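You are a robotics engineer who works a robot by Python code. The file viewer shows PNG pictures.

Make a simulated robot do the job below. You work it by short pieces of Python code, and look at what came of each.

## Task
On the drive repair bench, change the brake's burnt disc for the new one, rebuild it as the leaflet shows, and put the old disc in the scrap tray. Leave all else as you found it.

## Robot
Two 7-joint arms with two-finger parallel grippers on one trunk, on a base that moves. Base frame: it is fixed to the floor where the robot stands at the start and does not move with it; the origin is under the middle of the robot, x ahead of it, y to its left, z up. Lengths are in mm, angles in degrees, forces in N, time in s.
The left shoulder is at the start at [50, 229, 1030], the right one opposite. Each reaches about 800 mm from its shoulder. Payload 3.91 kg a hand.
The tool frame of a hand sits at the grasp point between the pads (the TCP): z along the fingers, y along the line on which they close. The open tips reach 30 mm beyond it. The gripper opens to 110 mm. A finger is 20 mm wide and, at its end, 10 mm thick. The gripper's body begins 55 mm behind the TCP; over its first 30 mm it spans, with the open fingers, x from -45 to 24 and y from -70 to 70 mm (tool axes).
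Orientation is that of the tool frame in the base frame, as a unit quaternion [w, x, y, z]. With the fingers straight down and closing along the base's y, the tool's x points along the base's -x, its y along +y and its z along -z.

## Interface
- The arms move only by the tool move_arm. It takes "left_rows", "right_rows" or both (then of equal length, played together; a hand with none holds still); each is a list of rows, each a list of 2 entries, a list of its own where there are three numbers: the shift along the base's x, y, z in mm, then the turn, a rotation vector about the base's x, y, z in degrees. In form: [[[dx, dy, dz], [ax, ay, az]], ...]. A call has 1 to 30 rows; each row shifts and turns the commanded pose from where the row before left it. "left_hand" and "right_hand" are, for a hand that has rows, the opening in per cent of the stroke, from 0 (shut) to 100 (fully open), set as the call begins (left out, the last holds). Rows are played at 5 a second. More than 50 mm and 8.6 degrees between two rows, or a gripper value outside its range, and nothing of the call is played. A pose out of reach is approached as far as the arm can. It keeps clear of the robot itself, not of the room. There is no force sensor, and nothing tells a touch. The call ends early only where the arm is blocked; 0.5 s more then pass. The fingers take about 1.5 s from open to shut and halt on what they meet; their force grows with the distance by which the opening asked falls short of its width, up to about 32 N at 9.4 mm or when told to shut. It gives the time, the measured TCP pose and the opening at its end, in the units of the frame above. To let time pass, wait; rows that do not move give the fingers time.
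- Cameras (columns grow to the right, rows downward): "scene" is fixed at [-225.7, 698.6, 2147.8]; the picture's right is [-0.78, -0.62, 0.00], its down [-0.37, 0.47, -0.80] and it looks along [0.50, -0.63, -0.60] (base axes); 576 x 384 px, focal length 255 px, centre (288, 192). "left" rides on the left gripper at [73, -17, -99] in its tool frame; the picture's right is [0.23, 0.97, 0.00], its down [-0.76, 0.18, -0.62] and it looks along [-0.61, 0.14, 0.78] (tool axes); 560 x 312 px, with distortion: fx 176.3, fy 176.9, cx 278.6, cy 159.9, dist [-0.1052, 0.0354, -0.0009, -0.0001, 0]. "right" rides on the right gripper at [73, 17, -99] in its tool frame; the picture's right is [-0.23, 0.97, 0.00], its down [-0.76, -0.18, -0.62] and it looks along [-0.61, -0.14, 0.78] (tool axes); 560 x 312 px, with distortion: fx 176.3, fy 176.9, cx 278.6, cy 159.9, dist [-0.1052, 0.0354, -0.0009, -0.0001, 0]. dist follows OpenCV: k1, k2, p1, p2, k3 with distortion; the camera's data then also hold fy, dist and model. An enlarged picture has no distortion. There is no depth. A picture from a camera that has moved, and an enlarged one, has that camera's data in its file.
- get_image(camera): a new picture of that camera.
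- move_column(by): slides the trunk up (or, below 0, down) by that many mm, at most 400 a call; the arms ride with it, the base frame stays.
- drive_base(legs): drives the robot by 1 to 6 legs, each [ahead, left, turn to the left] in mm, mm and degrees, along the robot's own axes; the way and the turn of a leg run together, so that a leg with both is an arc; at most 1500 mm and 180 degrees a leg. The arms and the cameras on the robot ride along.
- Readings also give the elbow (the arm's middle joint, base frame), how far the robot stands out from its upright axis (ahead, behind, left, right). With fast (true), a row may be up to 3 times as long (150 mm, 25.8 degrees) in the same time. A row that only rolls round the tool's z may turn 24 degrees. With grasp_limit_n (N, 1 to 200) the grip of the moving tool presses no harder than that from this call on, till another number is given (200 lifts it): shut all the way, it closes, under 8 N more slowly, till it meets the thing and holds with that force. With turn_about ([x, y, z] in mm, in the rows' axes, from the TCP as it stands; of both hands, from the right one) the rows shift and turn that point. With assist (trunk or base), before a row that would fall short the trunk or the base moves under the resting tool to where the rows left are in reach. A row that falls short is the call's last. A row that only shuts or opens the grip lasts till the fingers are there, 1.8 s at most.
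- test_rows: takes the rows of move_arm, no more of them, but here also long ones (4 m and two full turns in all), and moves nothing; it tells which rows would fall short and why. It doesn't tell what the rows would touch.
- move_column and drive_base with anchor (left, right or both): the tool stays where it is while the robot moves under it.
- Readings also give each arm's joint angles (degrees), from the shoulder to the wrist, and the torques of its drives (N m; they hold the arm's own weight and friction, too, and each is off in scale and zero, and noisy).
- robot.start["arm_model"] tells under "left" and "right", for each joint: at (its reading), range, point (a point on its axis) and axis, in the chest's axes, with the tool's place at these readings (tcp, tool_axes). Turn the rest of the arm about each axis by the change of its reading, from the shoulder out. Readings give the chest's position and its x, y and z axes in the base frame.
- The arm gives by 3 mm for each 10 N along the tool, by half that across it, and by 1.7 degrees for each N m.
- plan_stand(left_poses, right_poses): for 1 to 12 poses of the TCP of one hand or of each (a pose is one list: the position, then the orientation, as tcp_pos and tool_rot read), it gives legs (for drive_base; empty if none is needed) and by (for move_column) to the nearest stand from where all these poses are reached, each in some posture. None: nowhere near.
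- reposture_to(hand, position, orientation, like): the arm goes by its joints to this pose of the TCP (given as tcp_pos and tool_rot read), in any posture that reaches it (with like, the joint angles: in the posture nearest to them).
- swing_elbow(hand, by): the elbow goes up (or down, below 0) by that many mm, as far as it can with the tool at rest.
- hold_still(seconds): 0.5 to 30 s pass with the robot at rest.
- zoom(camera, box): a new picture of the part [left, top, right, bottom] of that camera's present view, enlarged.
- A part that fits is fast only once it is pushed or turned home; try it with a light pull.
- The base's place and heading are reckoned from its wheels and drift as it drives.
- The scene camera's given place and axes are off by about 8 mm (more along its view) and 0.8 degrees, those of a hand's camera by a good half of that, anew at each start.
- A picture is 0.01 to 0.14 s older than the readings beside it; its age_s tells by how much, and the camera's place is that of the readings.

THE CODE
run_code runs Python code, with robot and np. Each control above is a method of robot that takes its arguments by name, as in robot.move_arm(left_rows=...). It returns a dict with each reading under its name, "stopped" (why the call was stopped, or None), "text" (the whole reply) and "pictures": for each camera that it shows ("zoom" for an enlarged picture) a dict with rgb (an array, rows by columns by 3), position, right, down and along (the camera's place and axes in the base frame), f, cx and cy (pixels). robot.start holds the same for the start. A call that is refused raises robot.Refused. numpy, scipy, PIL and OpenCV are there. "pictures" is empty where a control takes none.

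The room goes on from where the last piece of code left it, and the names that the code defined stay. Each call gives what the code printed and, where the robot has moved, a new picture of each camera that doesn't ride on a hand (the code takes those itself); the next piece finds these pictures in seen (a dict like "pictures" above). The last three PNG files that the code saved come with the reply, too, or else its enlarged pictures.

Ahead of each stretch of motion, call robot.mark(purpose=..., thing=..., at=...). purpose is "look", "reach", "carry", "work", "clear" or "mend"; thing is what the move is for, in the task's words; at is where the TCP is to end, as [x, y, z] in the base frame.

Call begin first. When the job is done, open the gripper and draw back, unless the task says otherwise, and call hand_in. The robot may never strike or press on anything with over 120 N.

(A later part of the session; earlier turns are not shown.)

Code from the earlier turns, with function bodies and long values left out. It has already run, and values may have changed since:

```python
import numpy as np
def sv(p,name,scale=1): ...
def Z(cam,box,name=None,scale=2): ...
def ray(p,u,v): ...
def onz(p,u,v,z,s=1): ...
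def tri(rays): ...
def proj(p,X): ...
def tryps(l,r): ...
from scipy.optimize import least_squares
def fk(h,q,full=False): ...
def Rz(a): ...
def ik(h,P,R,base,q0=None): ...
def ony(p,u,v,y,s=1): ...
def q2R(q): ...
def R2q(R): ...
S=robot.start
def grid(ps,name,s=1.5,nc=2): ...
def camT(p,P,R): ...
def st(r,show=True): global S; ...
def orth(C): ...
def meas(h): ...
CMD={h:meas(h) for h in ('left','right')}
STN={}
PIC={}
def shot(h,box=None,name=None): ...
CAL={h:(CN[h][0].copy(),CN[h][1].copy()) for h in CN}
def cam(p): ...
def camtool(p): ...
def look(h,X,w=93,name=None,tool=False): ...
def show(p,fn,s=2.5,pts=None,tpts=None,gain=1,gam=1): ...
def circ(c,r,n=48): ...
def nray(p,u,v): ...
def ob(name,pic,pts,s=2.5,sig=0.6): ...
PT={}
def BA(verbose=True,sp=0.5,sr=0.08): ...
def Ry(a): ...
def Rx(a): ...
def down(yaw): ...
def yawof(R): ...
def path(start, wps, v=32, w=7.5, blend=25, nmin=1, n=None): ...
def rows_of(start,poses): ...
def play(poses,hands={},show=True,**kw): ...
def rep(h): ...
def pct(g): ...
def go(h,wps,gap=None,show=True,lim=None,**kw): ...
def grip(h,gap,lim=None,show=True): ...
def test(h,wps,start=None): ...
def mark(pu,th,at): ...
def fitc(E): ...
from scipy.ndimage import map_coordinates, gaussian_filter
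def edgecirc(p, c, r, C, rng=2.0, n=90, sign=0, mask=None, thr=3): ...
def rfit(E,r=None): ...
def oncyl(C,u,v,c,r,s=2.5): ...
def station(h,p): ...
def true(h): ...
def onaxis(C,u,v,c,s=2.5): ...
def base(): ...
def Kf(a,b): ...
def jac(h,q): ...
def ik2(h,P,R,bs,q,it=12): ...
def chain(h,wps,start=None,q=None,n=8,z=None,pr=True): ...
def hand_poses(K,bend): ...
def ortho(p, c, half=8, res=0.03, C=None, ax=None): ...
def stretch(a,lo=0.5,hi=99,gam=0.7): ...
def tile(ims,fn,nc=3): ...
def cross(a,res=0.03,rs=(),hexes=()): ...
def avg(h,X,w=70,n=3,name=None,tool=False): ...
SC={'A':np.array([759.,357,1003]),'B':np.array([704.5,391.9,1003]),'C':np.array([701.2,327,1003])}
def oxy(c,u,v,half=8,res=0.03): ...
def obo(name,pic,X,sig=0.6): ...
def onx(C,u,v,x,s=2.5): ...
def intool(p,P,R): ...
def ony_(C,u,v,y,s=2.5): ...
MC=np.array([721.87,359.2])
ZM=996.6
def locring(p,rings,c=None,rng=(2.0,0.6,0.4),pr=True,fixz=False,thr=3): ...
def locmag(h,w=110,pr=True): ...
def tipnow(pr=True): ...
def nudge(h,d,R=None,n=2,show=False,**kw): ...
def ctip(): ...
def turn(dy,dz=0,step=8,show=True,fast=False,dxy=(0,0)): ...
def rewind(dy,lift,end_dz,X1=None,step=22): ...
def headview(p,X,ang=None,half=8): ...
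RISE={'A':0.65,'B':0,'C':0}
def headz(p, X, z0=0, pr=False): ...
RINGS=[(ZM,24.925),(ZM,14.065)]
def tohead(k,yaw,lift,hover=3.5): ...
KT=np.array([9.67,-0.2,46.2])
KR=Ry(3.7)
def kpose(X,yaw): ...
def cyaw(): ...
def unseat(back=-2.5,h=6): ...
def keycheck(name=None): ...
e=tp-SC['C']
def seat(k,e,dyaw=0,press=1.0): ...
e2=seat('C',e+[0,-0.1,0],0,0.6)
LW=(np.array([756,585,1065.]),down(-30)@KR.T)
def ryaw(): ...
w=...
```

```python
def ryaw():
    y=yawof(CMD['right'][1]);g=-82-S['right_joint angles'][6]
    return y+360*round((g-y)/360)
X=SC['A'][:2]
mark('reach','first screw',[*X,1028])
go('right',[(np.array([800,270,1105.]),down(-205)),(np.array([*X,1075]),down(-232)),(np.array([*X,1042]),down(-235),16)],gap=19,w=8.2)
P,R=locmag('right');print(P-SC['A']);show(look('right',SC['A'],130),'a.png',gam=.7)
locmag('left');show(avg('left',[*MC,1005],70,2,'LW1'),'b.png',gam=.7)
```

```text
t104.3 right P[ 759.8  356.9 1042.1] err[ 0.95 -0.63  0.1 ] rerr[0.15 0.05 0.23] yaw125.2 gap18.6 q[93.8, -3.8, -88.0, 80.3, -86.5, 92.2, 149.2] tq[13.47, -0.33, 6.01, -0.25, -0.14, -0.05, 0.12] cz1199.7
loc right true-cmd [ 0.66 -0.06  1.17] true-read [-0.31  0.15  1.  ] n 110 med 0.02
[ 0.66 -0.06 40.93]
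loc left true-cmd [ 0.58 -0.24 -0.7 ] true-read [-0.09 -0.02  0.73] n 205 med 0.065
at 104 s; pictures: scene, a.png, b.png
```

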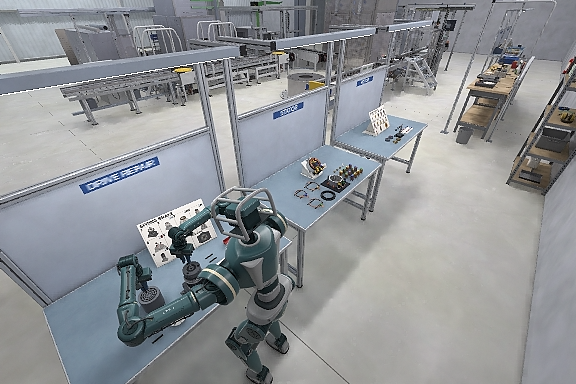

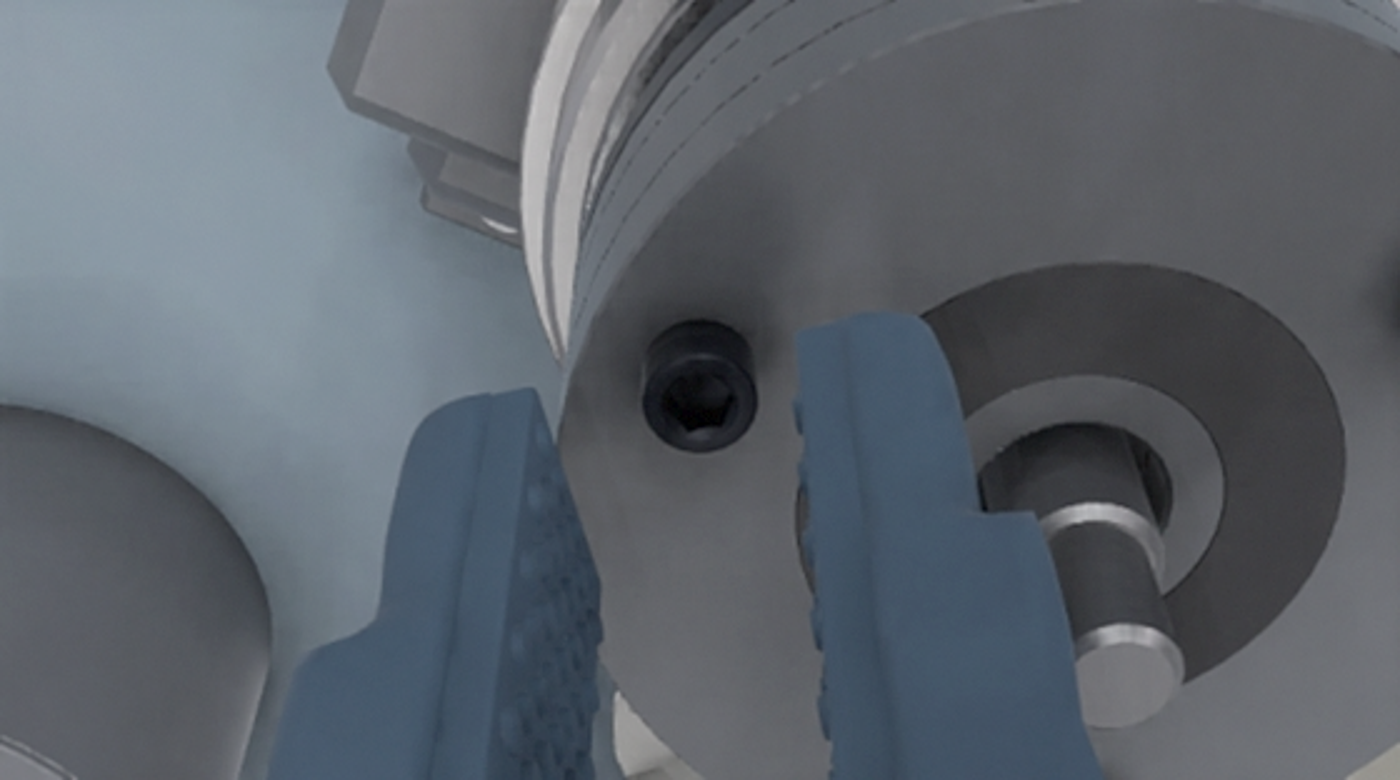

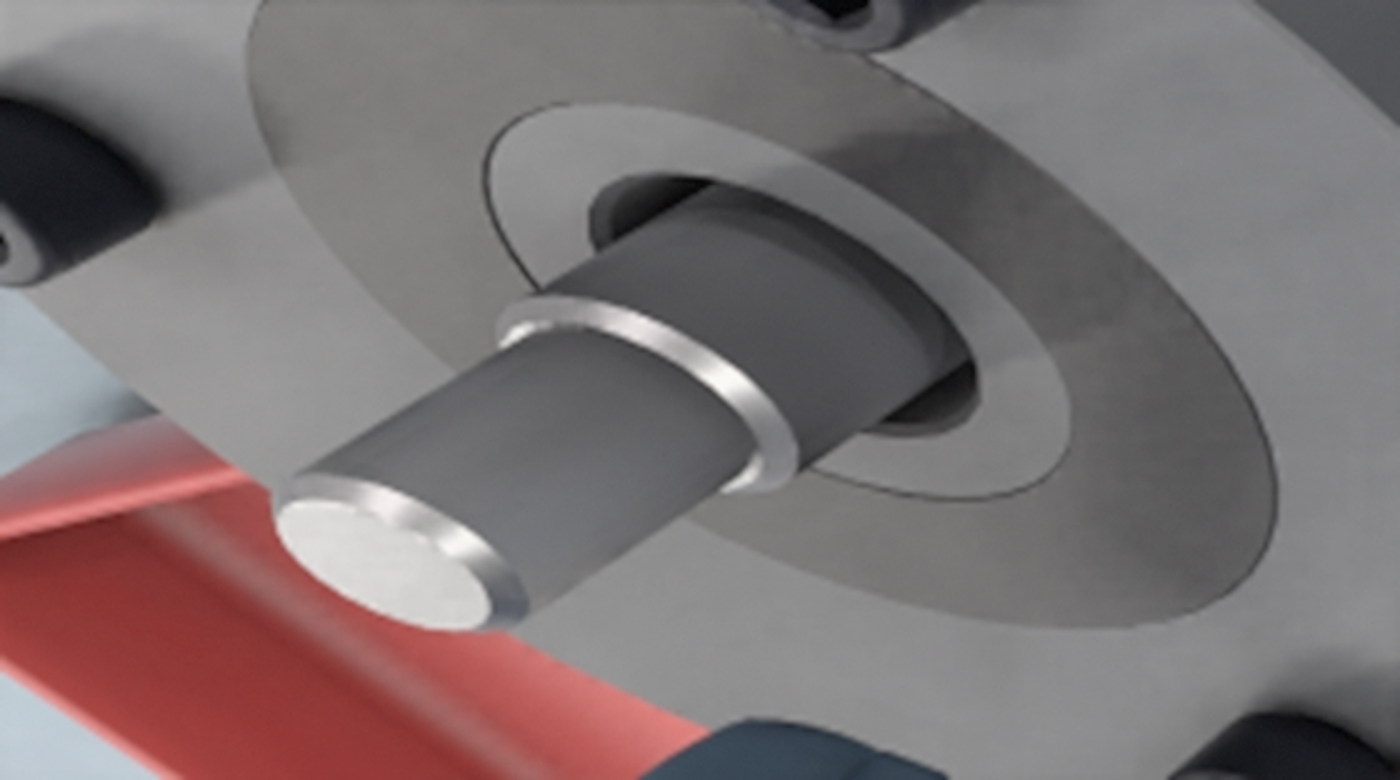

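```python
def locmag(h,pr=True):
    P,R=meas(h);d=np.linalg.norm(P+R@CAL[h][0]-[*MC,ZM]);w=float(np.clip(176*105/d,60,130))
    p=look(h,[*MC,ZM],w,'mag');return locring(p,RINGS,pr=pr)
def roll(h,dy,step=21,gap=None,show=True,lim=None):
    P,R=CMD[h];n=int(np.ceil(abs(dy)/step))+1;w=np.ones(n);w[0]=w[-1]=.5;s=np.cumsum(w)/w.sum()
    return play({h:[(P,Rz(dy*f)@R) for f in s]},{h:pct(gap)},show,**({} if lim is None else {'grasp_limit_n':lim}))
def side(k,name=None,dz=3,w=45): return avg('left',SC[k]+[0,0,dz],w,2,name)
nudge('right',np.array([*SC['A'][:2],1028.0])-P,n=3)
P,R=locmag('right');print(P-SC['A'])
s0=side('A')
grip('right',0)
mark('work','first screw',CMD['right'][0]+[0,0,1.5])
nudge('right',[0,0,1.5],n=1)
P,R=locmag('right');print(P-SC['A']);s1=side('A')
roll('right',310)
P,R=locmag('right');print(P-SC['A']);s2=side('A')
grid([s0,s1,s2,look('right',SC['A'],93)],'a.png',1.4)
```

```text
loc right true-cmd [-0.21  0.42  1.38] true-read [-0.68  0.93  0.02] n 137 med 0.024
[-0.87  0.48 25.96]
t105.9 right P[ 759.3  356.8 1028. ] err[ 1.1  -0.79  1.17] rerr[0.15 0.05 0.23] yaw125.2 gap9.0 q[92.5, -3.7, -89.2, 80.8, -87.6, 90.9, 149.4] tq[13.56, -0.95, 6.24, -0.41, 0.14, 0.28, 0.08] cz1199.7
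loc right true-cmd [ 0.55  0.1  -0.53] true-read [-0.52  0.65 -0.2 ] n 142 med 0.018
[-0.11  0.16 25.56]
t110.1 right P[ 759.1  357.6 1028.5] err[0.9  0.01 0.17] rerr[ 0.23 -0.11  0.14] yaw75.1 gap9.0 q[91.3, -3.7, -87.8, 80.9, -89.1, 92.2, -160.4] tq[12.87, -0.61, 6.67, 0.24, 0.34, 0.35, 0.06] cz1199.7
loc right true-cmd [0.69 0.14 0.46] true-read [-0.01  0.32  0.67] n 215 med 0.022
[ 0.03  0.2  26.54]
at 110 s; pictures: scene, a.png
```

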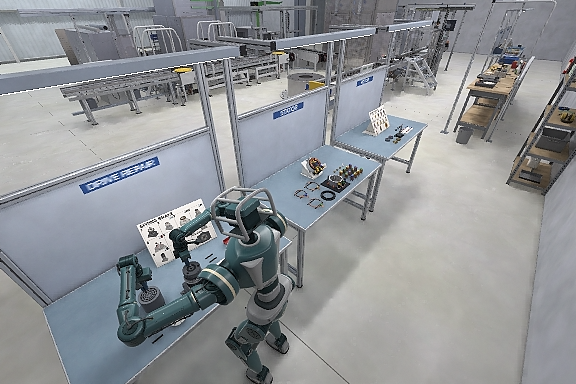

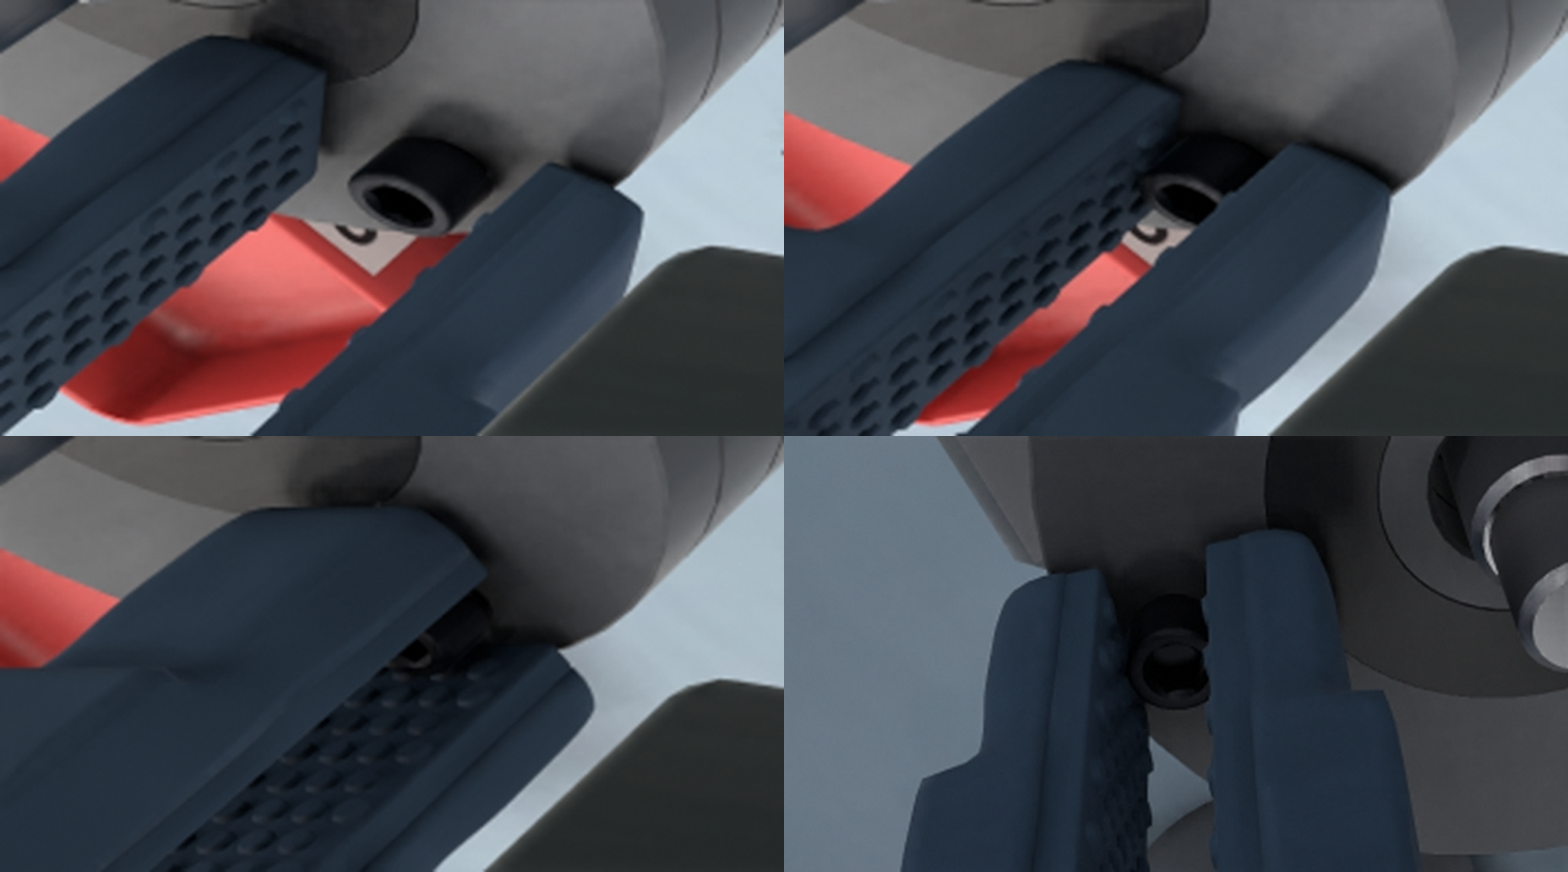

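```python
RISE['A']=2.0;z0=P[2]
nudge('right',[0,0,2.5],n=2,show=True)
P,R=locmag('right');print(P[2]-z0)
```

```text
t110.6 right P[ 759.2  357.6 1028.5] err[ 1.    0.01 -2.33] rerr[ 0.14 -0.18 -0.11] yaw74.9 gap9.0 q[91.4, -3.7, -87.8, 80.9, -89.1, 92.2, -160.3] tq[15.41, -0.19, 7.4, 0.43, 0.5, 0.53, 0.13] cz1199.6
loc right true-cmd [ 0.66 -0.19 -1.95] true-read [-0.17  0.01  0.74] n 214 med 0.02
0.09290835107003659
at 111 s; pictures: scene, 387_zoom.png
```

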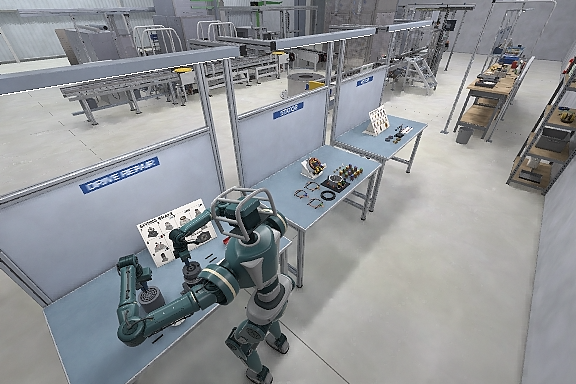

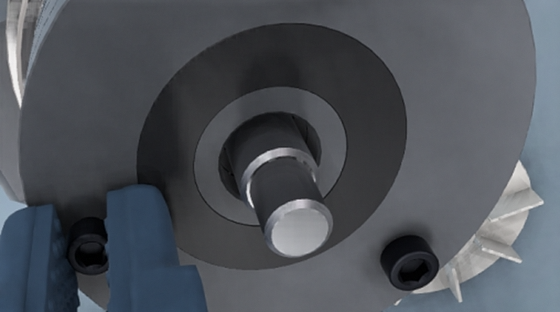

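```python
def rollposes(P,R,dy,step=22):
    n=int(np.ceil(abs(dy)/step))+1;w=np.ones(n);w[0]=w[-1]=.5;s=np.cumsum(w)/w.sum();return [(P,Rz(dy*f)@R) for f in s]
def stroke(k,pre=2.4,dy=315):
    P0,_=locmag('right',False)
    grip('right',0,show=False)
    P,R=CMD['right'];P=P+[0,0,pre]
    play({'right':[(P,R)]+rollposes(P,R,dy)},show=False)
    P1,_=locmag('right',False);up=P1[2]-P0[2]
    print(k,'start',P0-SC[k],'up',round(up,2),'true-cmd',P1-CMD['right'][0],'gap',S['right_finger_gap'],'tq',S['right_joint torques'],S['stopped'])
    RISE[k]+=dy/360;return up
def back(dz,dy=-315,dxy=(0,0)):
    P,R=CMD['right'];P=P+[dxy[0],dxy[1],dz]
    play({'right':[(P,R),(P,R)]+rollposes(P,R,dy)},{'right':pct(15)},show=False)
back(-3.2,-312,(0.2,0))
up=stroke('A')
print(RISE);grid([side('A',dz=4),look('right',SC['A'],93)],'a.png',1.4)
```

```text
A start [-0.11  0.08 26.19] up 1.01 true-cmd [ 0.55 -0.18 -0.58] gap 9.0 tq [15.22, -0.35, 7.17, -0.46, -0.25, -0.04, 0.12] None
{'A': 2.875, 'B': 0.78, 'C': 0.76}
at 119 s; pictures: scene, a.png
```

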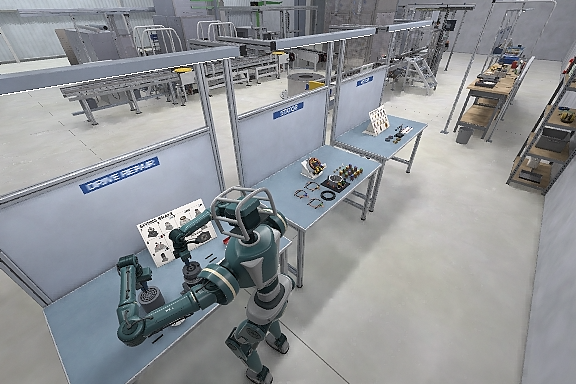

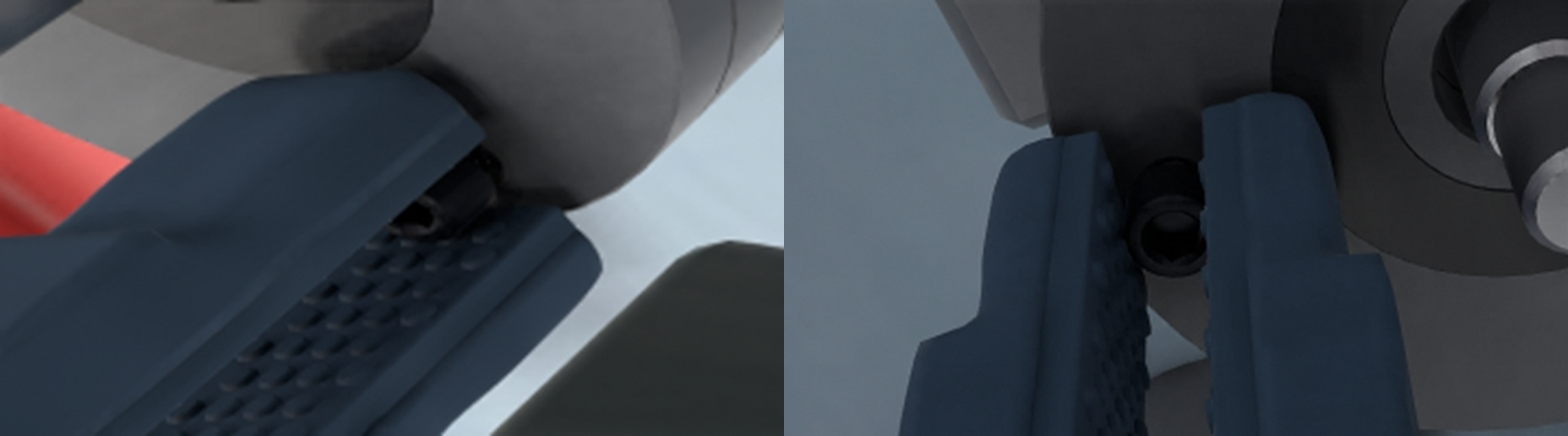

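```python
for i in range(3):
    back(-1.6)
    up=stroke('A')
    if up>1.6 or up<0.5 or S['stopped']: break
print(RISE);grid([side('A',dz=4),look('right',SC['A'],93)],'a.png',1.4)
```

```text
A start [-0.98 -0.16 26.12] up 1.18 true-cmd [ 0.63  0.39 -1.3 ] gap 8.3 tq [16.41, -0.61, 8.07, -0.59, -0.29, 0.0, 0.13] None
A start [-0.4   0.39 27.2 ] up 0.92 true-cmd [ 0.61  0.32 -1.27] gap 8.5 tq [15.71, 1.11, 7.22, -0.95, -0.51, 0.24, 0.09] None
A start [ 0.16 -0.15 27.95] up 2.72 true-cmd [ 0.6  -0.06  0.48] gap 8.9 tq [13.35, -0.71, 6.41, -0.53, -0.01, 0.04, 0.07] None
{'A': 5.5, 'B': 0.78, 'C': 0.76}
at 144 s; pictures: scene, a.png
```

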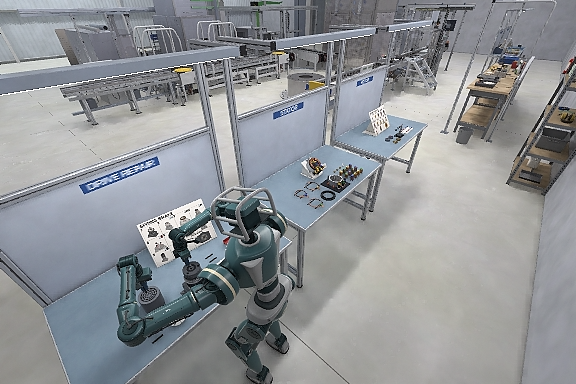

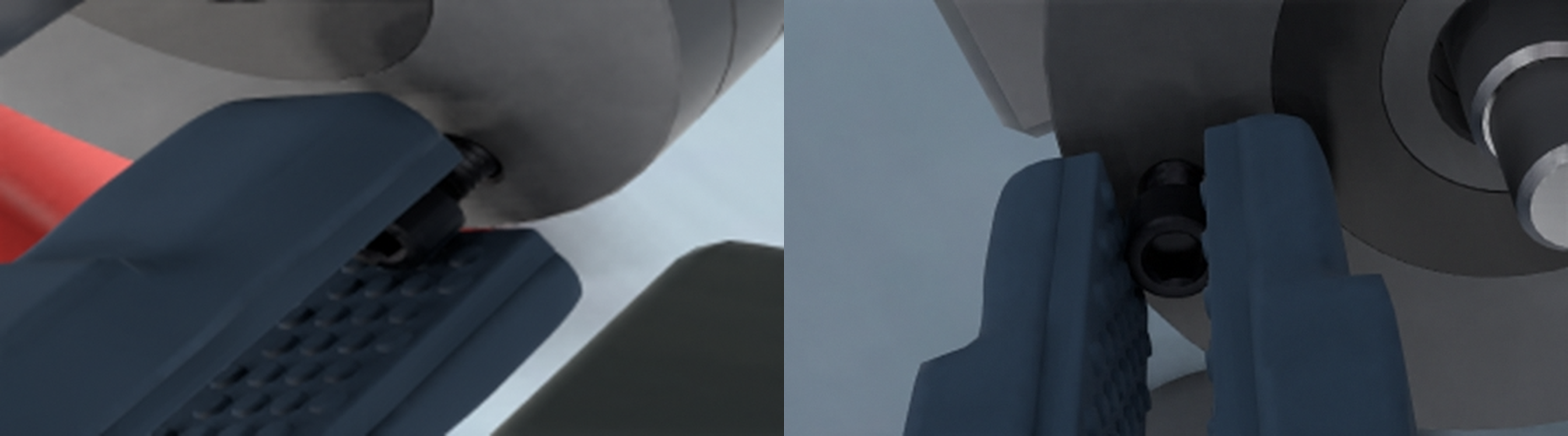

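```python
Pfree,_=true('right');print(Pfree)
headz(look('right',SC['A'],93,'tmp'),SC['A'],7,True)
HOLE={'A':PT['h1'].copy(),'B':PT['h2'].copy(),'C':PT['h3'].copy()}
mark('carry','first screw',HOLE['A']+[0,0,45])
go('right',[(CMD['right'][0]+[-0.3,0,46],None)],v=9)
P,R=locmag('right');print(P-SC['A']);locmag('left')
p=avg('left',SC['A']+[0,0,25],100,2,'scrA');show(p,'a.png',gam=.7)
p=avg('right',[0,0,45],70,2,'scrAr',tool=True);show(p,'b.png',gam=.7)
```

```text
[ 758.99  357.53 1032.91]
rise 6.71 side -0.01 0.0506466059954791 22
t146.0 right P[ 759.2  357.  1077.7] err[ 1.1  -0.59 -0.73] rerr[-0.07  0.09  0.23] yaw78.2 gap8.9 q[95.4, -4.3, -83.6, 79.2, -85.7, 96.8, -163.9] tq[13.91, -0.3, 6.13, -0.61, -0.15, 0.14, 0.12] cz1199.7
loc right true-cmd [ 0.63  0.34 -0.06] true-read [-0.39  0.72  0.49] n 224 med 0.035
[-0.13  0.4  76.13]
loc left true-cmd [ 0.58 -0.26 -1.46] true-read [-0.43 -0.12  0.18] n 195 med 0.038
at 146 s; pictures: scene, a.png, b.png
```

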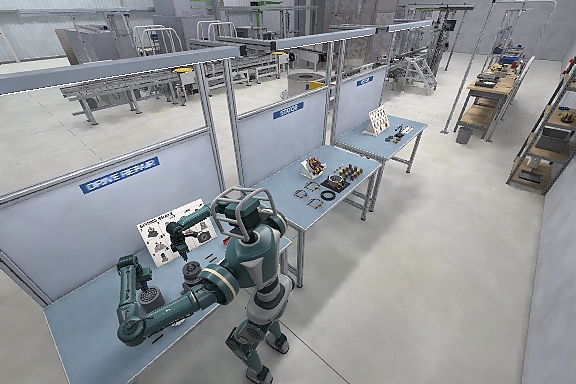

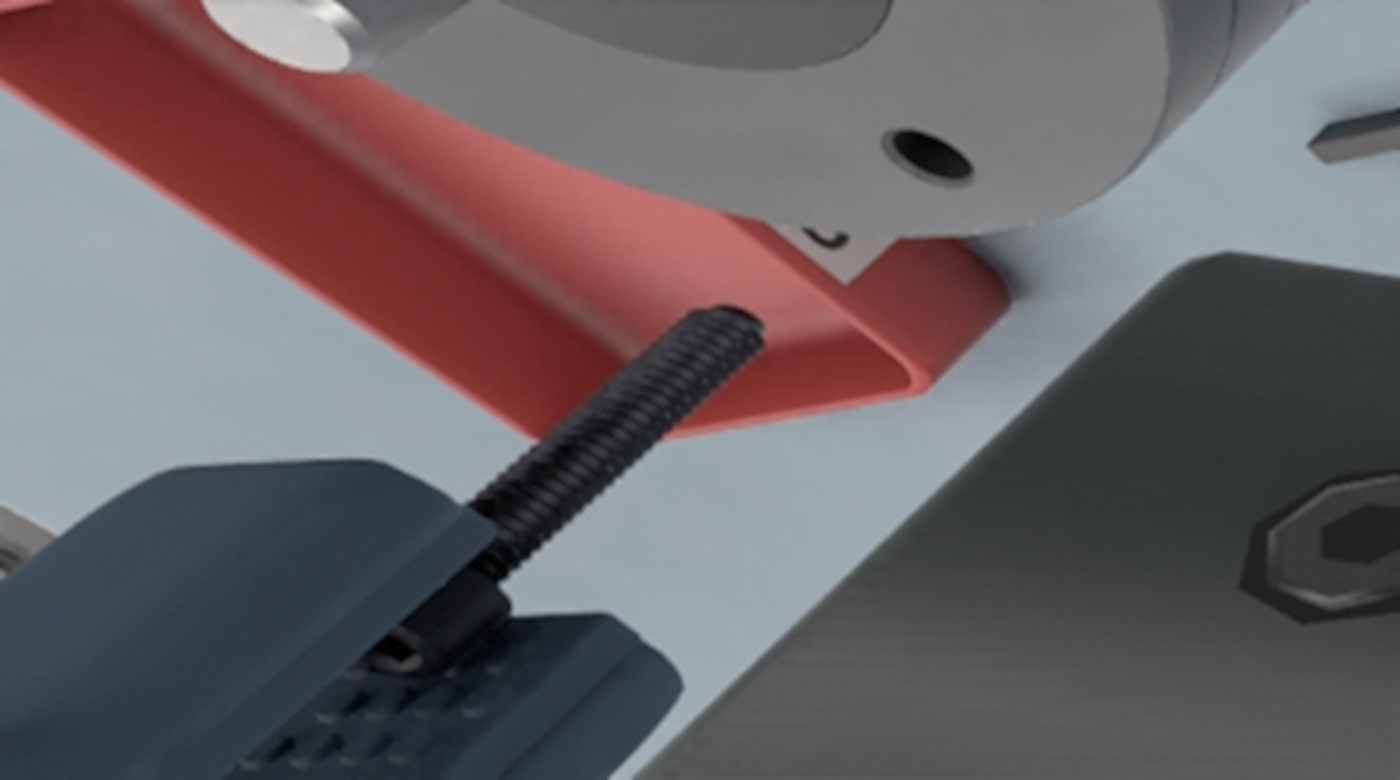

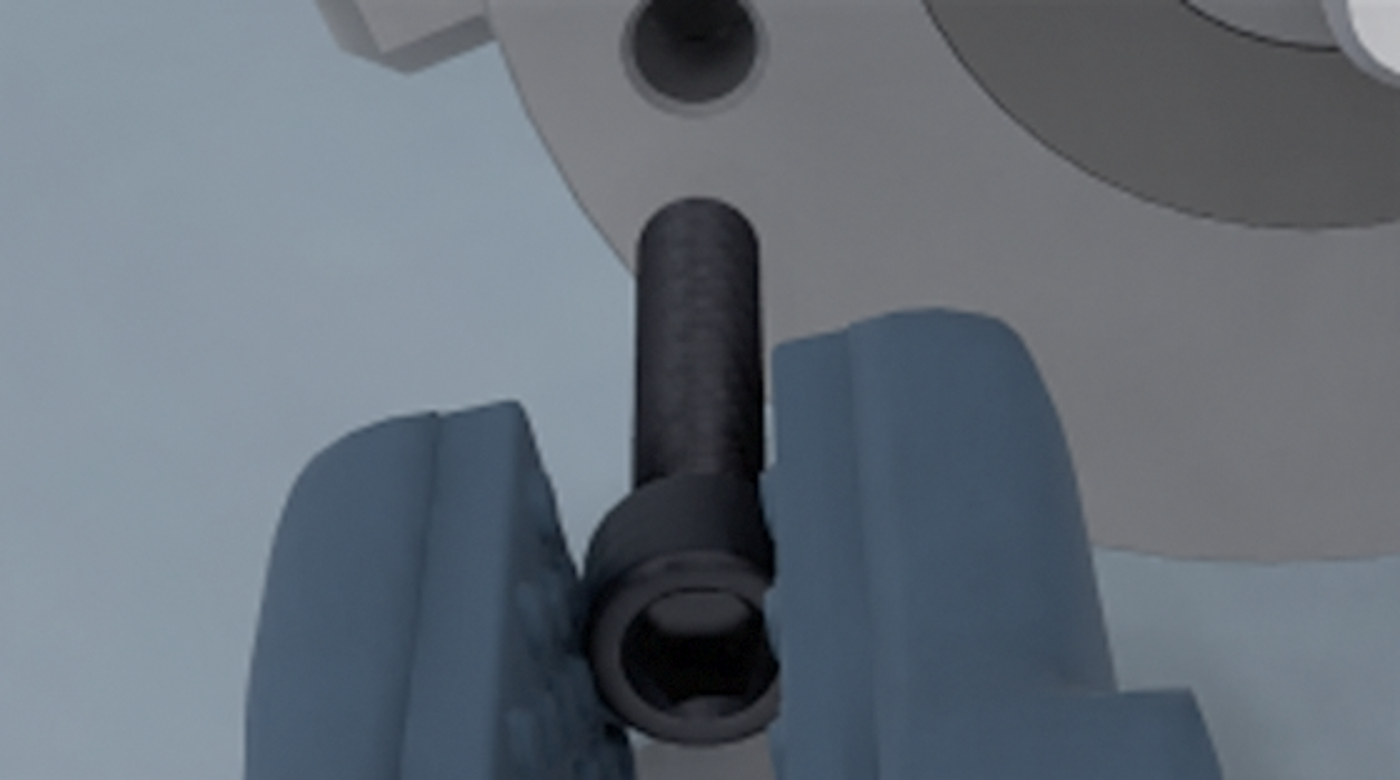

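```python
X,res=tri([ray(cam(PIC['scrA']),729/2.5,331/2.5),ray(cam(PIC['scrAr']),697/2.5,254/2.5)]);print(X,res,R.T@(X-P))
X2,res=tri([ray(cam(PIC['scrA']),385/2.5,648/2.5),ray(cam(PIC['scrAr']),697/2.5,655/2.5)]);print(X2,res,R.T@(X2-P))
def scrtip(p,z,pr=True):
    C=camtool(p);c=np.array([0,0.,z])
    for rg in (2.5,0.6,0.3):
        E=edgecirc(p,c,2.9,C,rg,n=72,mask=lambda a:a<80 or a>305,thr=1.5);cc,r,m,n=rfit(E,2.9);c[:2]=cc
    if pr: print('screw tip',c,m,n)
    return c
for z in (55,57,59): scrtip(PIC['scrAr'],z)
print(rfit(edgecirc(PIC['scrAr'],[*SC['A'][:2],ZM],4,cam(PIC['scrAr']),0.4,thr=1)),rfit(edgecirc(PIC['scrAr'],[*SC['A'][:2],ZM-0.5],3.3,cam(PIC['scrAr']),0.4,thr=1)))
```

```text
[ 758.74  357.57 1020.27] [0.04, 0.04] [ 0.3  -0.07 58.09]
[ 759.16  357.98 1054.58] [0.26, 0.26] [-0.16 -0.41 23.79]
screw tip [ 1.86  0.34 55.  ] 0.008266229556265214 26
screw tip [ 0.9   0.11 57.  ] 0.009188233793328004 26
screw tip [-0.05 -0.12 59.  ] 0.016179624484587096 26
(array([758.95, 357.64]), np.float64(3.968133511577451), np.float64(0.026711785323327852), 59) (array([758.93, 357.54]), np.float64(3.380865357188067), np.float64(0.016623792851647723), 64)
at 146 s; pictures: none, as the robot has not moved
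```

```python
ST=np.array([0.3,-0.07,58.1]);ZB=819.9
def spose(X,yaw): 
    R=down(yaw);return (np.array(X,float)-R@ST,R)
H=HOLE['A'].copy();H[2]=ZB
P0=CMD['right'][0]
go('right',[(np.array([760,290,1072.]),down(50)),(np.array([760,222,1010.]),down(20)),spose(H+[0,0,30],0),spose(H+[0,0,5],0)+(12,)],v=32,blend=14)
BR=[(ZB,4.0,PT[k][:2]) for k in ('h1','h2','h3')]
p=look('right',PT['h2']+[0,8,0],150,'blk');
for k in ('h1','h2','h3'): print(k,PT[k],rfit(edgecirc(p,[*PT[k][:2],ZB],4,cam(p),1.3,thr=1.5)))
show(p,'a.png',pts=np.vstack([circ([*PT[k][:2],ZB],4,16) for k in ('h1','h2','h3')]))
```

```text
t149.4 right P[763.4 207.3 883.7] err[3.32 0.15 0.7 ] rerr[0.   0.34 0.23] yaw0.2 gap8.9 q[76.2, 23.1, -97.0, 105.2, -105.3, 81.6, -86.1] tq[12.51, -0.9, 5.93, 1.34, -0.2, -0.09, 0.15] cz1194.1
h1 [759.78 207.08 820.04] (array([759.59, 206.85]), np.float64(3.440569720289378), np.float64(0.1602899871553929), 80)
h2 [758.33 171.05 819.99] (array([758.82, 170.9 ]), np.float64(4.055951178392361), np.float64(0.09135378306705766), 86)
h3 [756.68 135.14 820.13] (array([757.42, 135.08]), np.float64(4.154265887965882), np.float64(0.06073599666471985), 89)
at 149 s; pictures: scene, a.png
```

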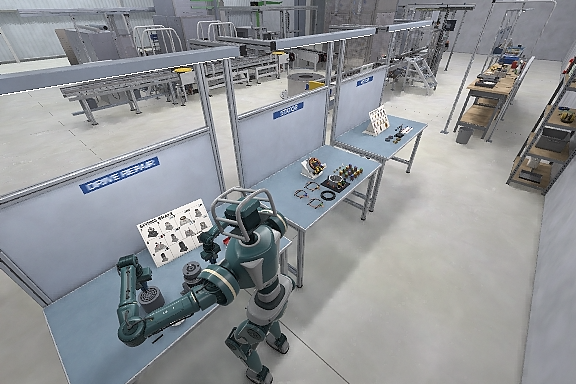

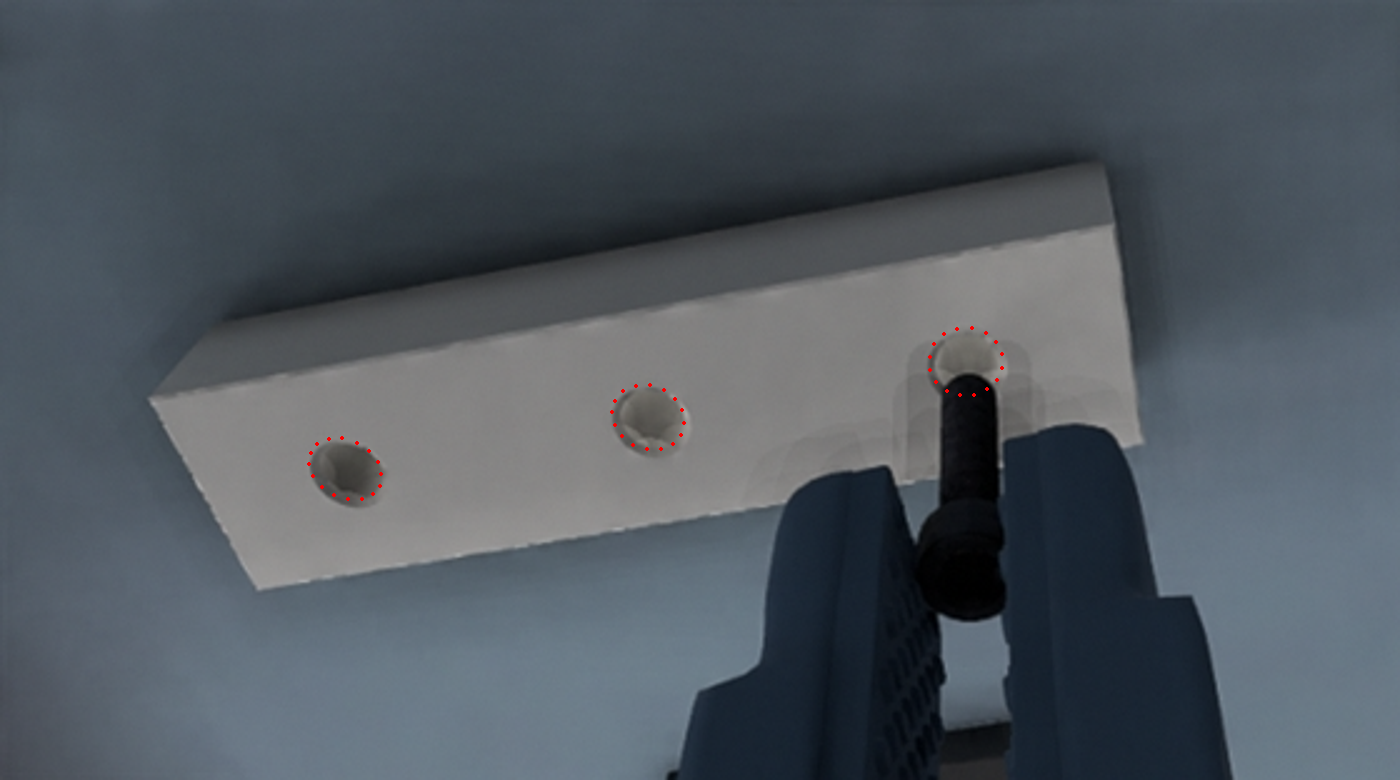

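```python
def polysamples(V,step=2.0,trim=1.5,closed=True):
    V=np.array(V,float);X=[];N=[]
    for i in range(len(V) if closed else len(V)-1):
        a,b=V[i],V[(i+1)%len(V)];L=np.linalg.norm(b-a);t=(b-a)/L
        for s in np.arange(trim,L-trim,step): X.append(a+t*s);N.append([t[1],-t[0],0])
    return np.array(X),np.array(N)
def edges(p,X,N,C,rng,thr=2.5):
    g=gaussian_filter(p['rgb'].astype(float),(0.7,0.7,0));rr=np.arange(-rng,rng,0.04);out=[];idx=[]
    for j,(x,n) in enumerate(zip(X,N)):
        Y=x+rr[:,None]*n;uv=proj(C,Y)-0.5
        if uv.min()<1 or uv[:,0].max()>g.shape[1]-2 or uv[:,1].max()>g.shape[0]-2: continue
        I=np.array([map_coordinates(g[...,k],[uv[:,1],uv[:,0]],order=1) for k in range(3)])
        sc=np.linalg.norm(gaussian_filter(np.gradient(I,axis=1),(0,2)),axis=0)/np.linalg.norm(uv[1]-uv[0]);i=np.argmax(sc)
        if sc[i]>thr and 1<i<len(rr)-2:
            w=np.clip(sc-0.6*sc[i],0,None)*(np.abs(np.arange(len(rr))-i)<12);out.append(w@Y/w.sum());idx.append(j)
    return np.array(out),np.array(idx,int)
def locedges(p,X,N,rng=(2.5,0.8,0.5),pr=True):
    s=STN[p['key']];s.setdefault('Pb',s['P'].copy());s.setdefault('Rb',s['R'])
    for rg in rng:
        C=cam(p);o=C['position'];E,i=edges(p,X,N,C,rg);D=E-o
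        def f(x):
            oo=o+x;Y=oo+D*((X[i,2]-oo[2])/D[:,2])[:,None];return np.r_[((Y-X[i])*N[i]).sum(1),x[2]*0.02]
        so=least_squares(f,np.zeros(3),loss='cauchy',f_scale=0.1 if rg<1 else 0.3);s['Pb']=s['Pb']+so.x
    if pr: print('loc',p['h'],'true-cmd',s['Pb']-s['cmd'][0],'true-read',s['Pb']-s['P'],'n',len(D),'med',round(np.median(np.abs(so.fun)),3))
    return s['Pb'],s['Rb']
BC=np.array([*PT['h2'][:2],ZB]);ex=Rz(-2.6)@[1,0,0];ey=Rz(-2.6)@[0,1,0]
print([Rz(2.6)@(PT[k]-BC) for k in ('hb1','hb2','hb3','hb4','h1','h3')])
BX,BN=polysamples([BC+a*ex+b*ey for a,b in [(-12.9,-53.9),(12.9,-53.9),(12.9,53.9),(-12.9,53.9)]])
HOLE={'A':BC+36*ey,'B':BC.copy(),'C':BC-36*ey}
def locblk(pr=True): return locedges(look('right',BC,170,'blk'),BX,BN,pr=pr)
P,R=locblk();t=scrtip(look('right',[0,0,50],70,'tmp',tool=True),58.1);e=P+R@t-HOLE['A'];print(e)
show(PIC['blk'],'a.png',pts=np.vstack([circ(HOLE[k],4.2,16) for k in 'ABC']+[BX]))
```

```text
[array([-12.64, -53.53,   0.13]), array([ 12.99, -53.61,   0.12]), array([12.78, 54.41,  0.66]), array([-13.02,  54.21,  -0.15]), array([-0.18, 36.06,  0.14]), array([ -0.02, -35.95,   0.23])]
loc right true-cmd [ 1.24 -0.11  0.55] true-read [-0.87 -0.03  0.37] n 114 med 0.08
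screw tip [ 0.35 -0.03 58.1 ] 0.014847378729527794 26
[ 0.66 -0.    5.55]
at 149 s; pictures: a.png
```

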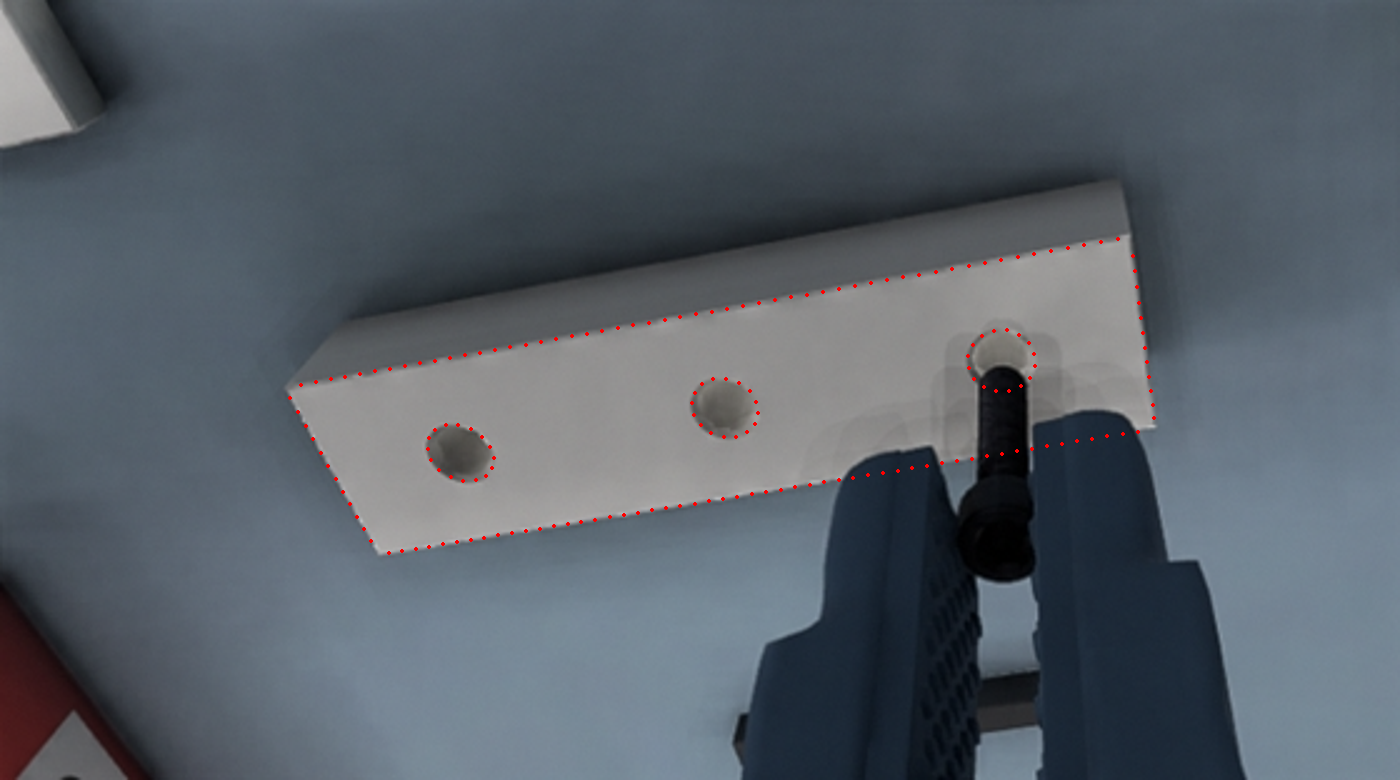

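```python
def lower(h,e,zs,f=1.0,show=True):
    P0,R0_=CMD[h];d=-f*np.array([e[0],e[1],0])
    return play({h:[(P0+d+[0,0,z-e[2]],R0_) for z in zs]},show=show)
lower('right',e,[3,0.5,-2,-6,-11,-15,-17])
P,R=locblk();t=scrtip(look('right',[0,0,50],70,'tmp',tool=True),58.1,False) if False else t
print(P+R@t-HOLE['A']);show(PIC['blk'],'a.png',2)
```

```text
t151.2 right P[760.4 206.5 859.8] err[ 0.98 -0.66 -0.65] rerr[0.   0.34 0.23] yaw0.2 gap8.9 q[74.0, 22.8, -98.7, 103.7, -107.8, 79.5, -86.5] tq[12.47, -1.06, 6.07, 1.34, -0.16, -0.05, 0.05] cz1194.1
loc right true-cmd [ 0.57 -1.06  0.04] true-read [-0.37 -0.96  0.3 ] n 105 med 0.058
[ -0.64  -0.95 -17.51]
at 151 s; pictures: scene, a.png
```

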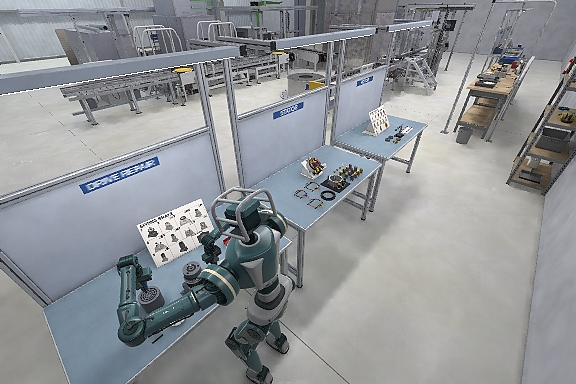

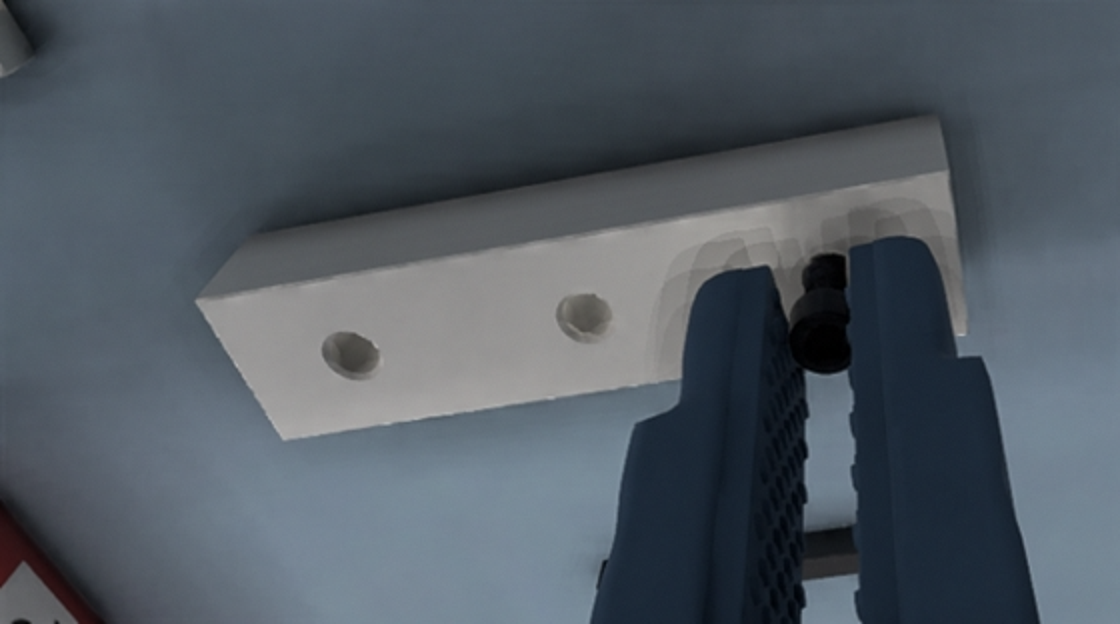

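```python
def to_screw(k):
    X=SC[k][:2];P0,R0_=CMD['right']
    mark('clear','screw',P0+[0,0,25])
    play({'right':[(P0,R0_),(P0,R0_)]},{'right':pct(18)},show=False)
    mark('reach',{'A':'first','B':'second','C':'third'}[k]+' screw',[*X,1028])
    w=[(P0+[0,0,22],R0_,14),(np.array([P0[0]-5,P0[1]+20,1010]),down(-70)),(np.array([X[0]*.6+P0[0]*.4-20,X[1]*.5+P0[1]*.5,1078]),down(-150)),(np.array([*X,1072]),down(-215)),(np.array([*X,1042]),down(-235),16)]
    return w
w=to_screw('B');test('right',w)
go('right',w,w=8.2,v=36)
P,R=locmag('right');print(P-SC['B'])
nudge('right',np.array([*SC['B'][:2],1027.9])-P,n=3)
P,R=locmag('right');print(P-SC['B'])
grid([side('B',dz=4),look('right',SC['B'],93),look('left',HOLE['A']+[0,0,10],60)],'a.png',1.3)
```

```text
every row is in reach
t159.2 right P[ 705.3  391.4 1042.3] err[ 0.48 -0.75  0.3 ] rerr[-0.3   0.16  0.23] yaw125.2 gap17.8 q[94.4, -11.5, -88.3, 80.2, -85.8, 91.8, 156.8] tq[12.44, -0.17, 6.06, -0.63, -0.1, 0.03, 0.06] cz1200.2
loc right true-cmd [-0.49  0.1   0.46] true-read [-0.17  0.64  0.32] n 226 med 0.025
[-0.49  0.1  40.21]
loc right true-cmd [-0.04 -0.6   0.6 ] true-read [0.72 0.97 0.54] n 214 med 0.019
[ 0.45 -0.7  25.78]
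at 160 s; pictures: scene, a.png
```

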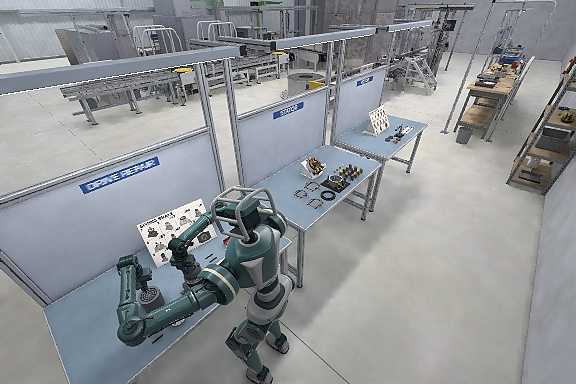

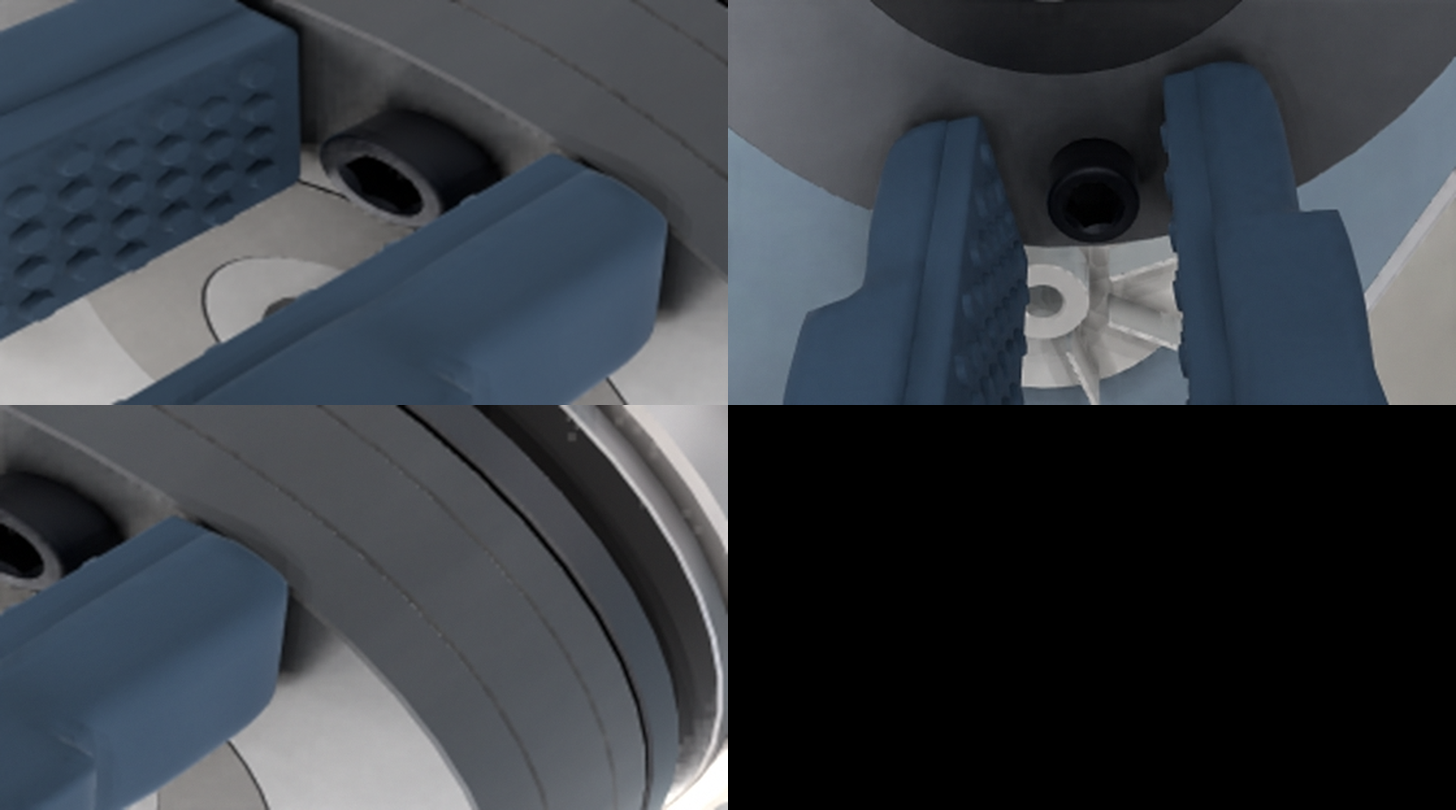

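```python
def spinout(k,name,dy=320):
    mark('work',name,CMD['right'][0]+[0,0,6])
    for i in range(7):
        lastish=RISE[k]+dy/360>4.9
        up=stroke(k,2.6 if lastish else 0.9,dy)
        if S['stopped'] or up<0.4: print('trouble');return False
        if lastish and up>1.6: return True
        back(-1.7 if lastish else 0,-dy)
    return False
ok=spinout('B','second screw');print(ok,RISE)
grid([side('B',dz=4),look('right',SC['B'],93)],'a.png',1.3)
```

```text
B start [ 0.45 -0.7  25.78] up 1.09 true-cmd [-0.74 -0.94  0.78] gap 8.8 tq [13.66, 0.19, 6.37, -1.0, -0.62, -0.22, 0.11] None
B start [ 0.95 -0.81 27.37] up 0.68 true-cmd [-0.56 -1.01  1.06] gap 8.6 tq [13.73, -0.31, 6.34, -1.04, -0.61, -0.19, 0.11] None
B start [ 0.62  0.17 27.34] up 1.02 true-cmd [-0.49 -0.22  0.47] gap 8.5 tq [14.32, 1.28, 6.96, -1.51, -0.77, 0.31, 0.09] None
B start [ 0.4  -0.3  28.48] up 1.05 true-cmd [-0.61 -0.38  0.75] gap 8.8 tq [12.7, -0.51, 5.85, -1.34, -0.6, -0.13, 0.08] None
B start [ 0.39 -0.3  29.6 ] up 2.46 true-cmd [-0.36 -0.31  0.67] gap 8.7 tq [13.29, -0.47, 6.12, -0.73, -0.2, 0.15, 0.14] None
True {'A': 5.5, 'B': 5.224444444444444, 'C': 0.76}
at 199 s; pictures: scene, a.png
```

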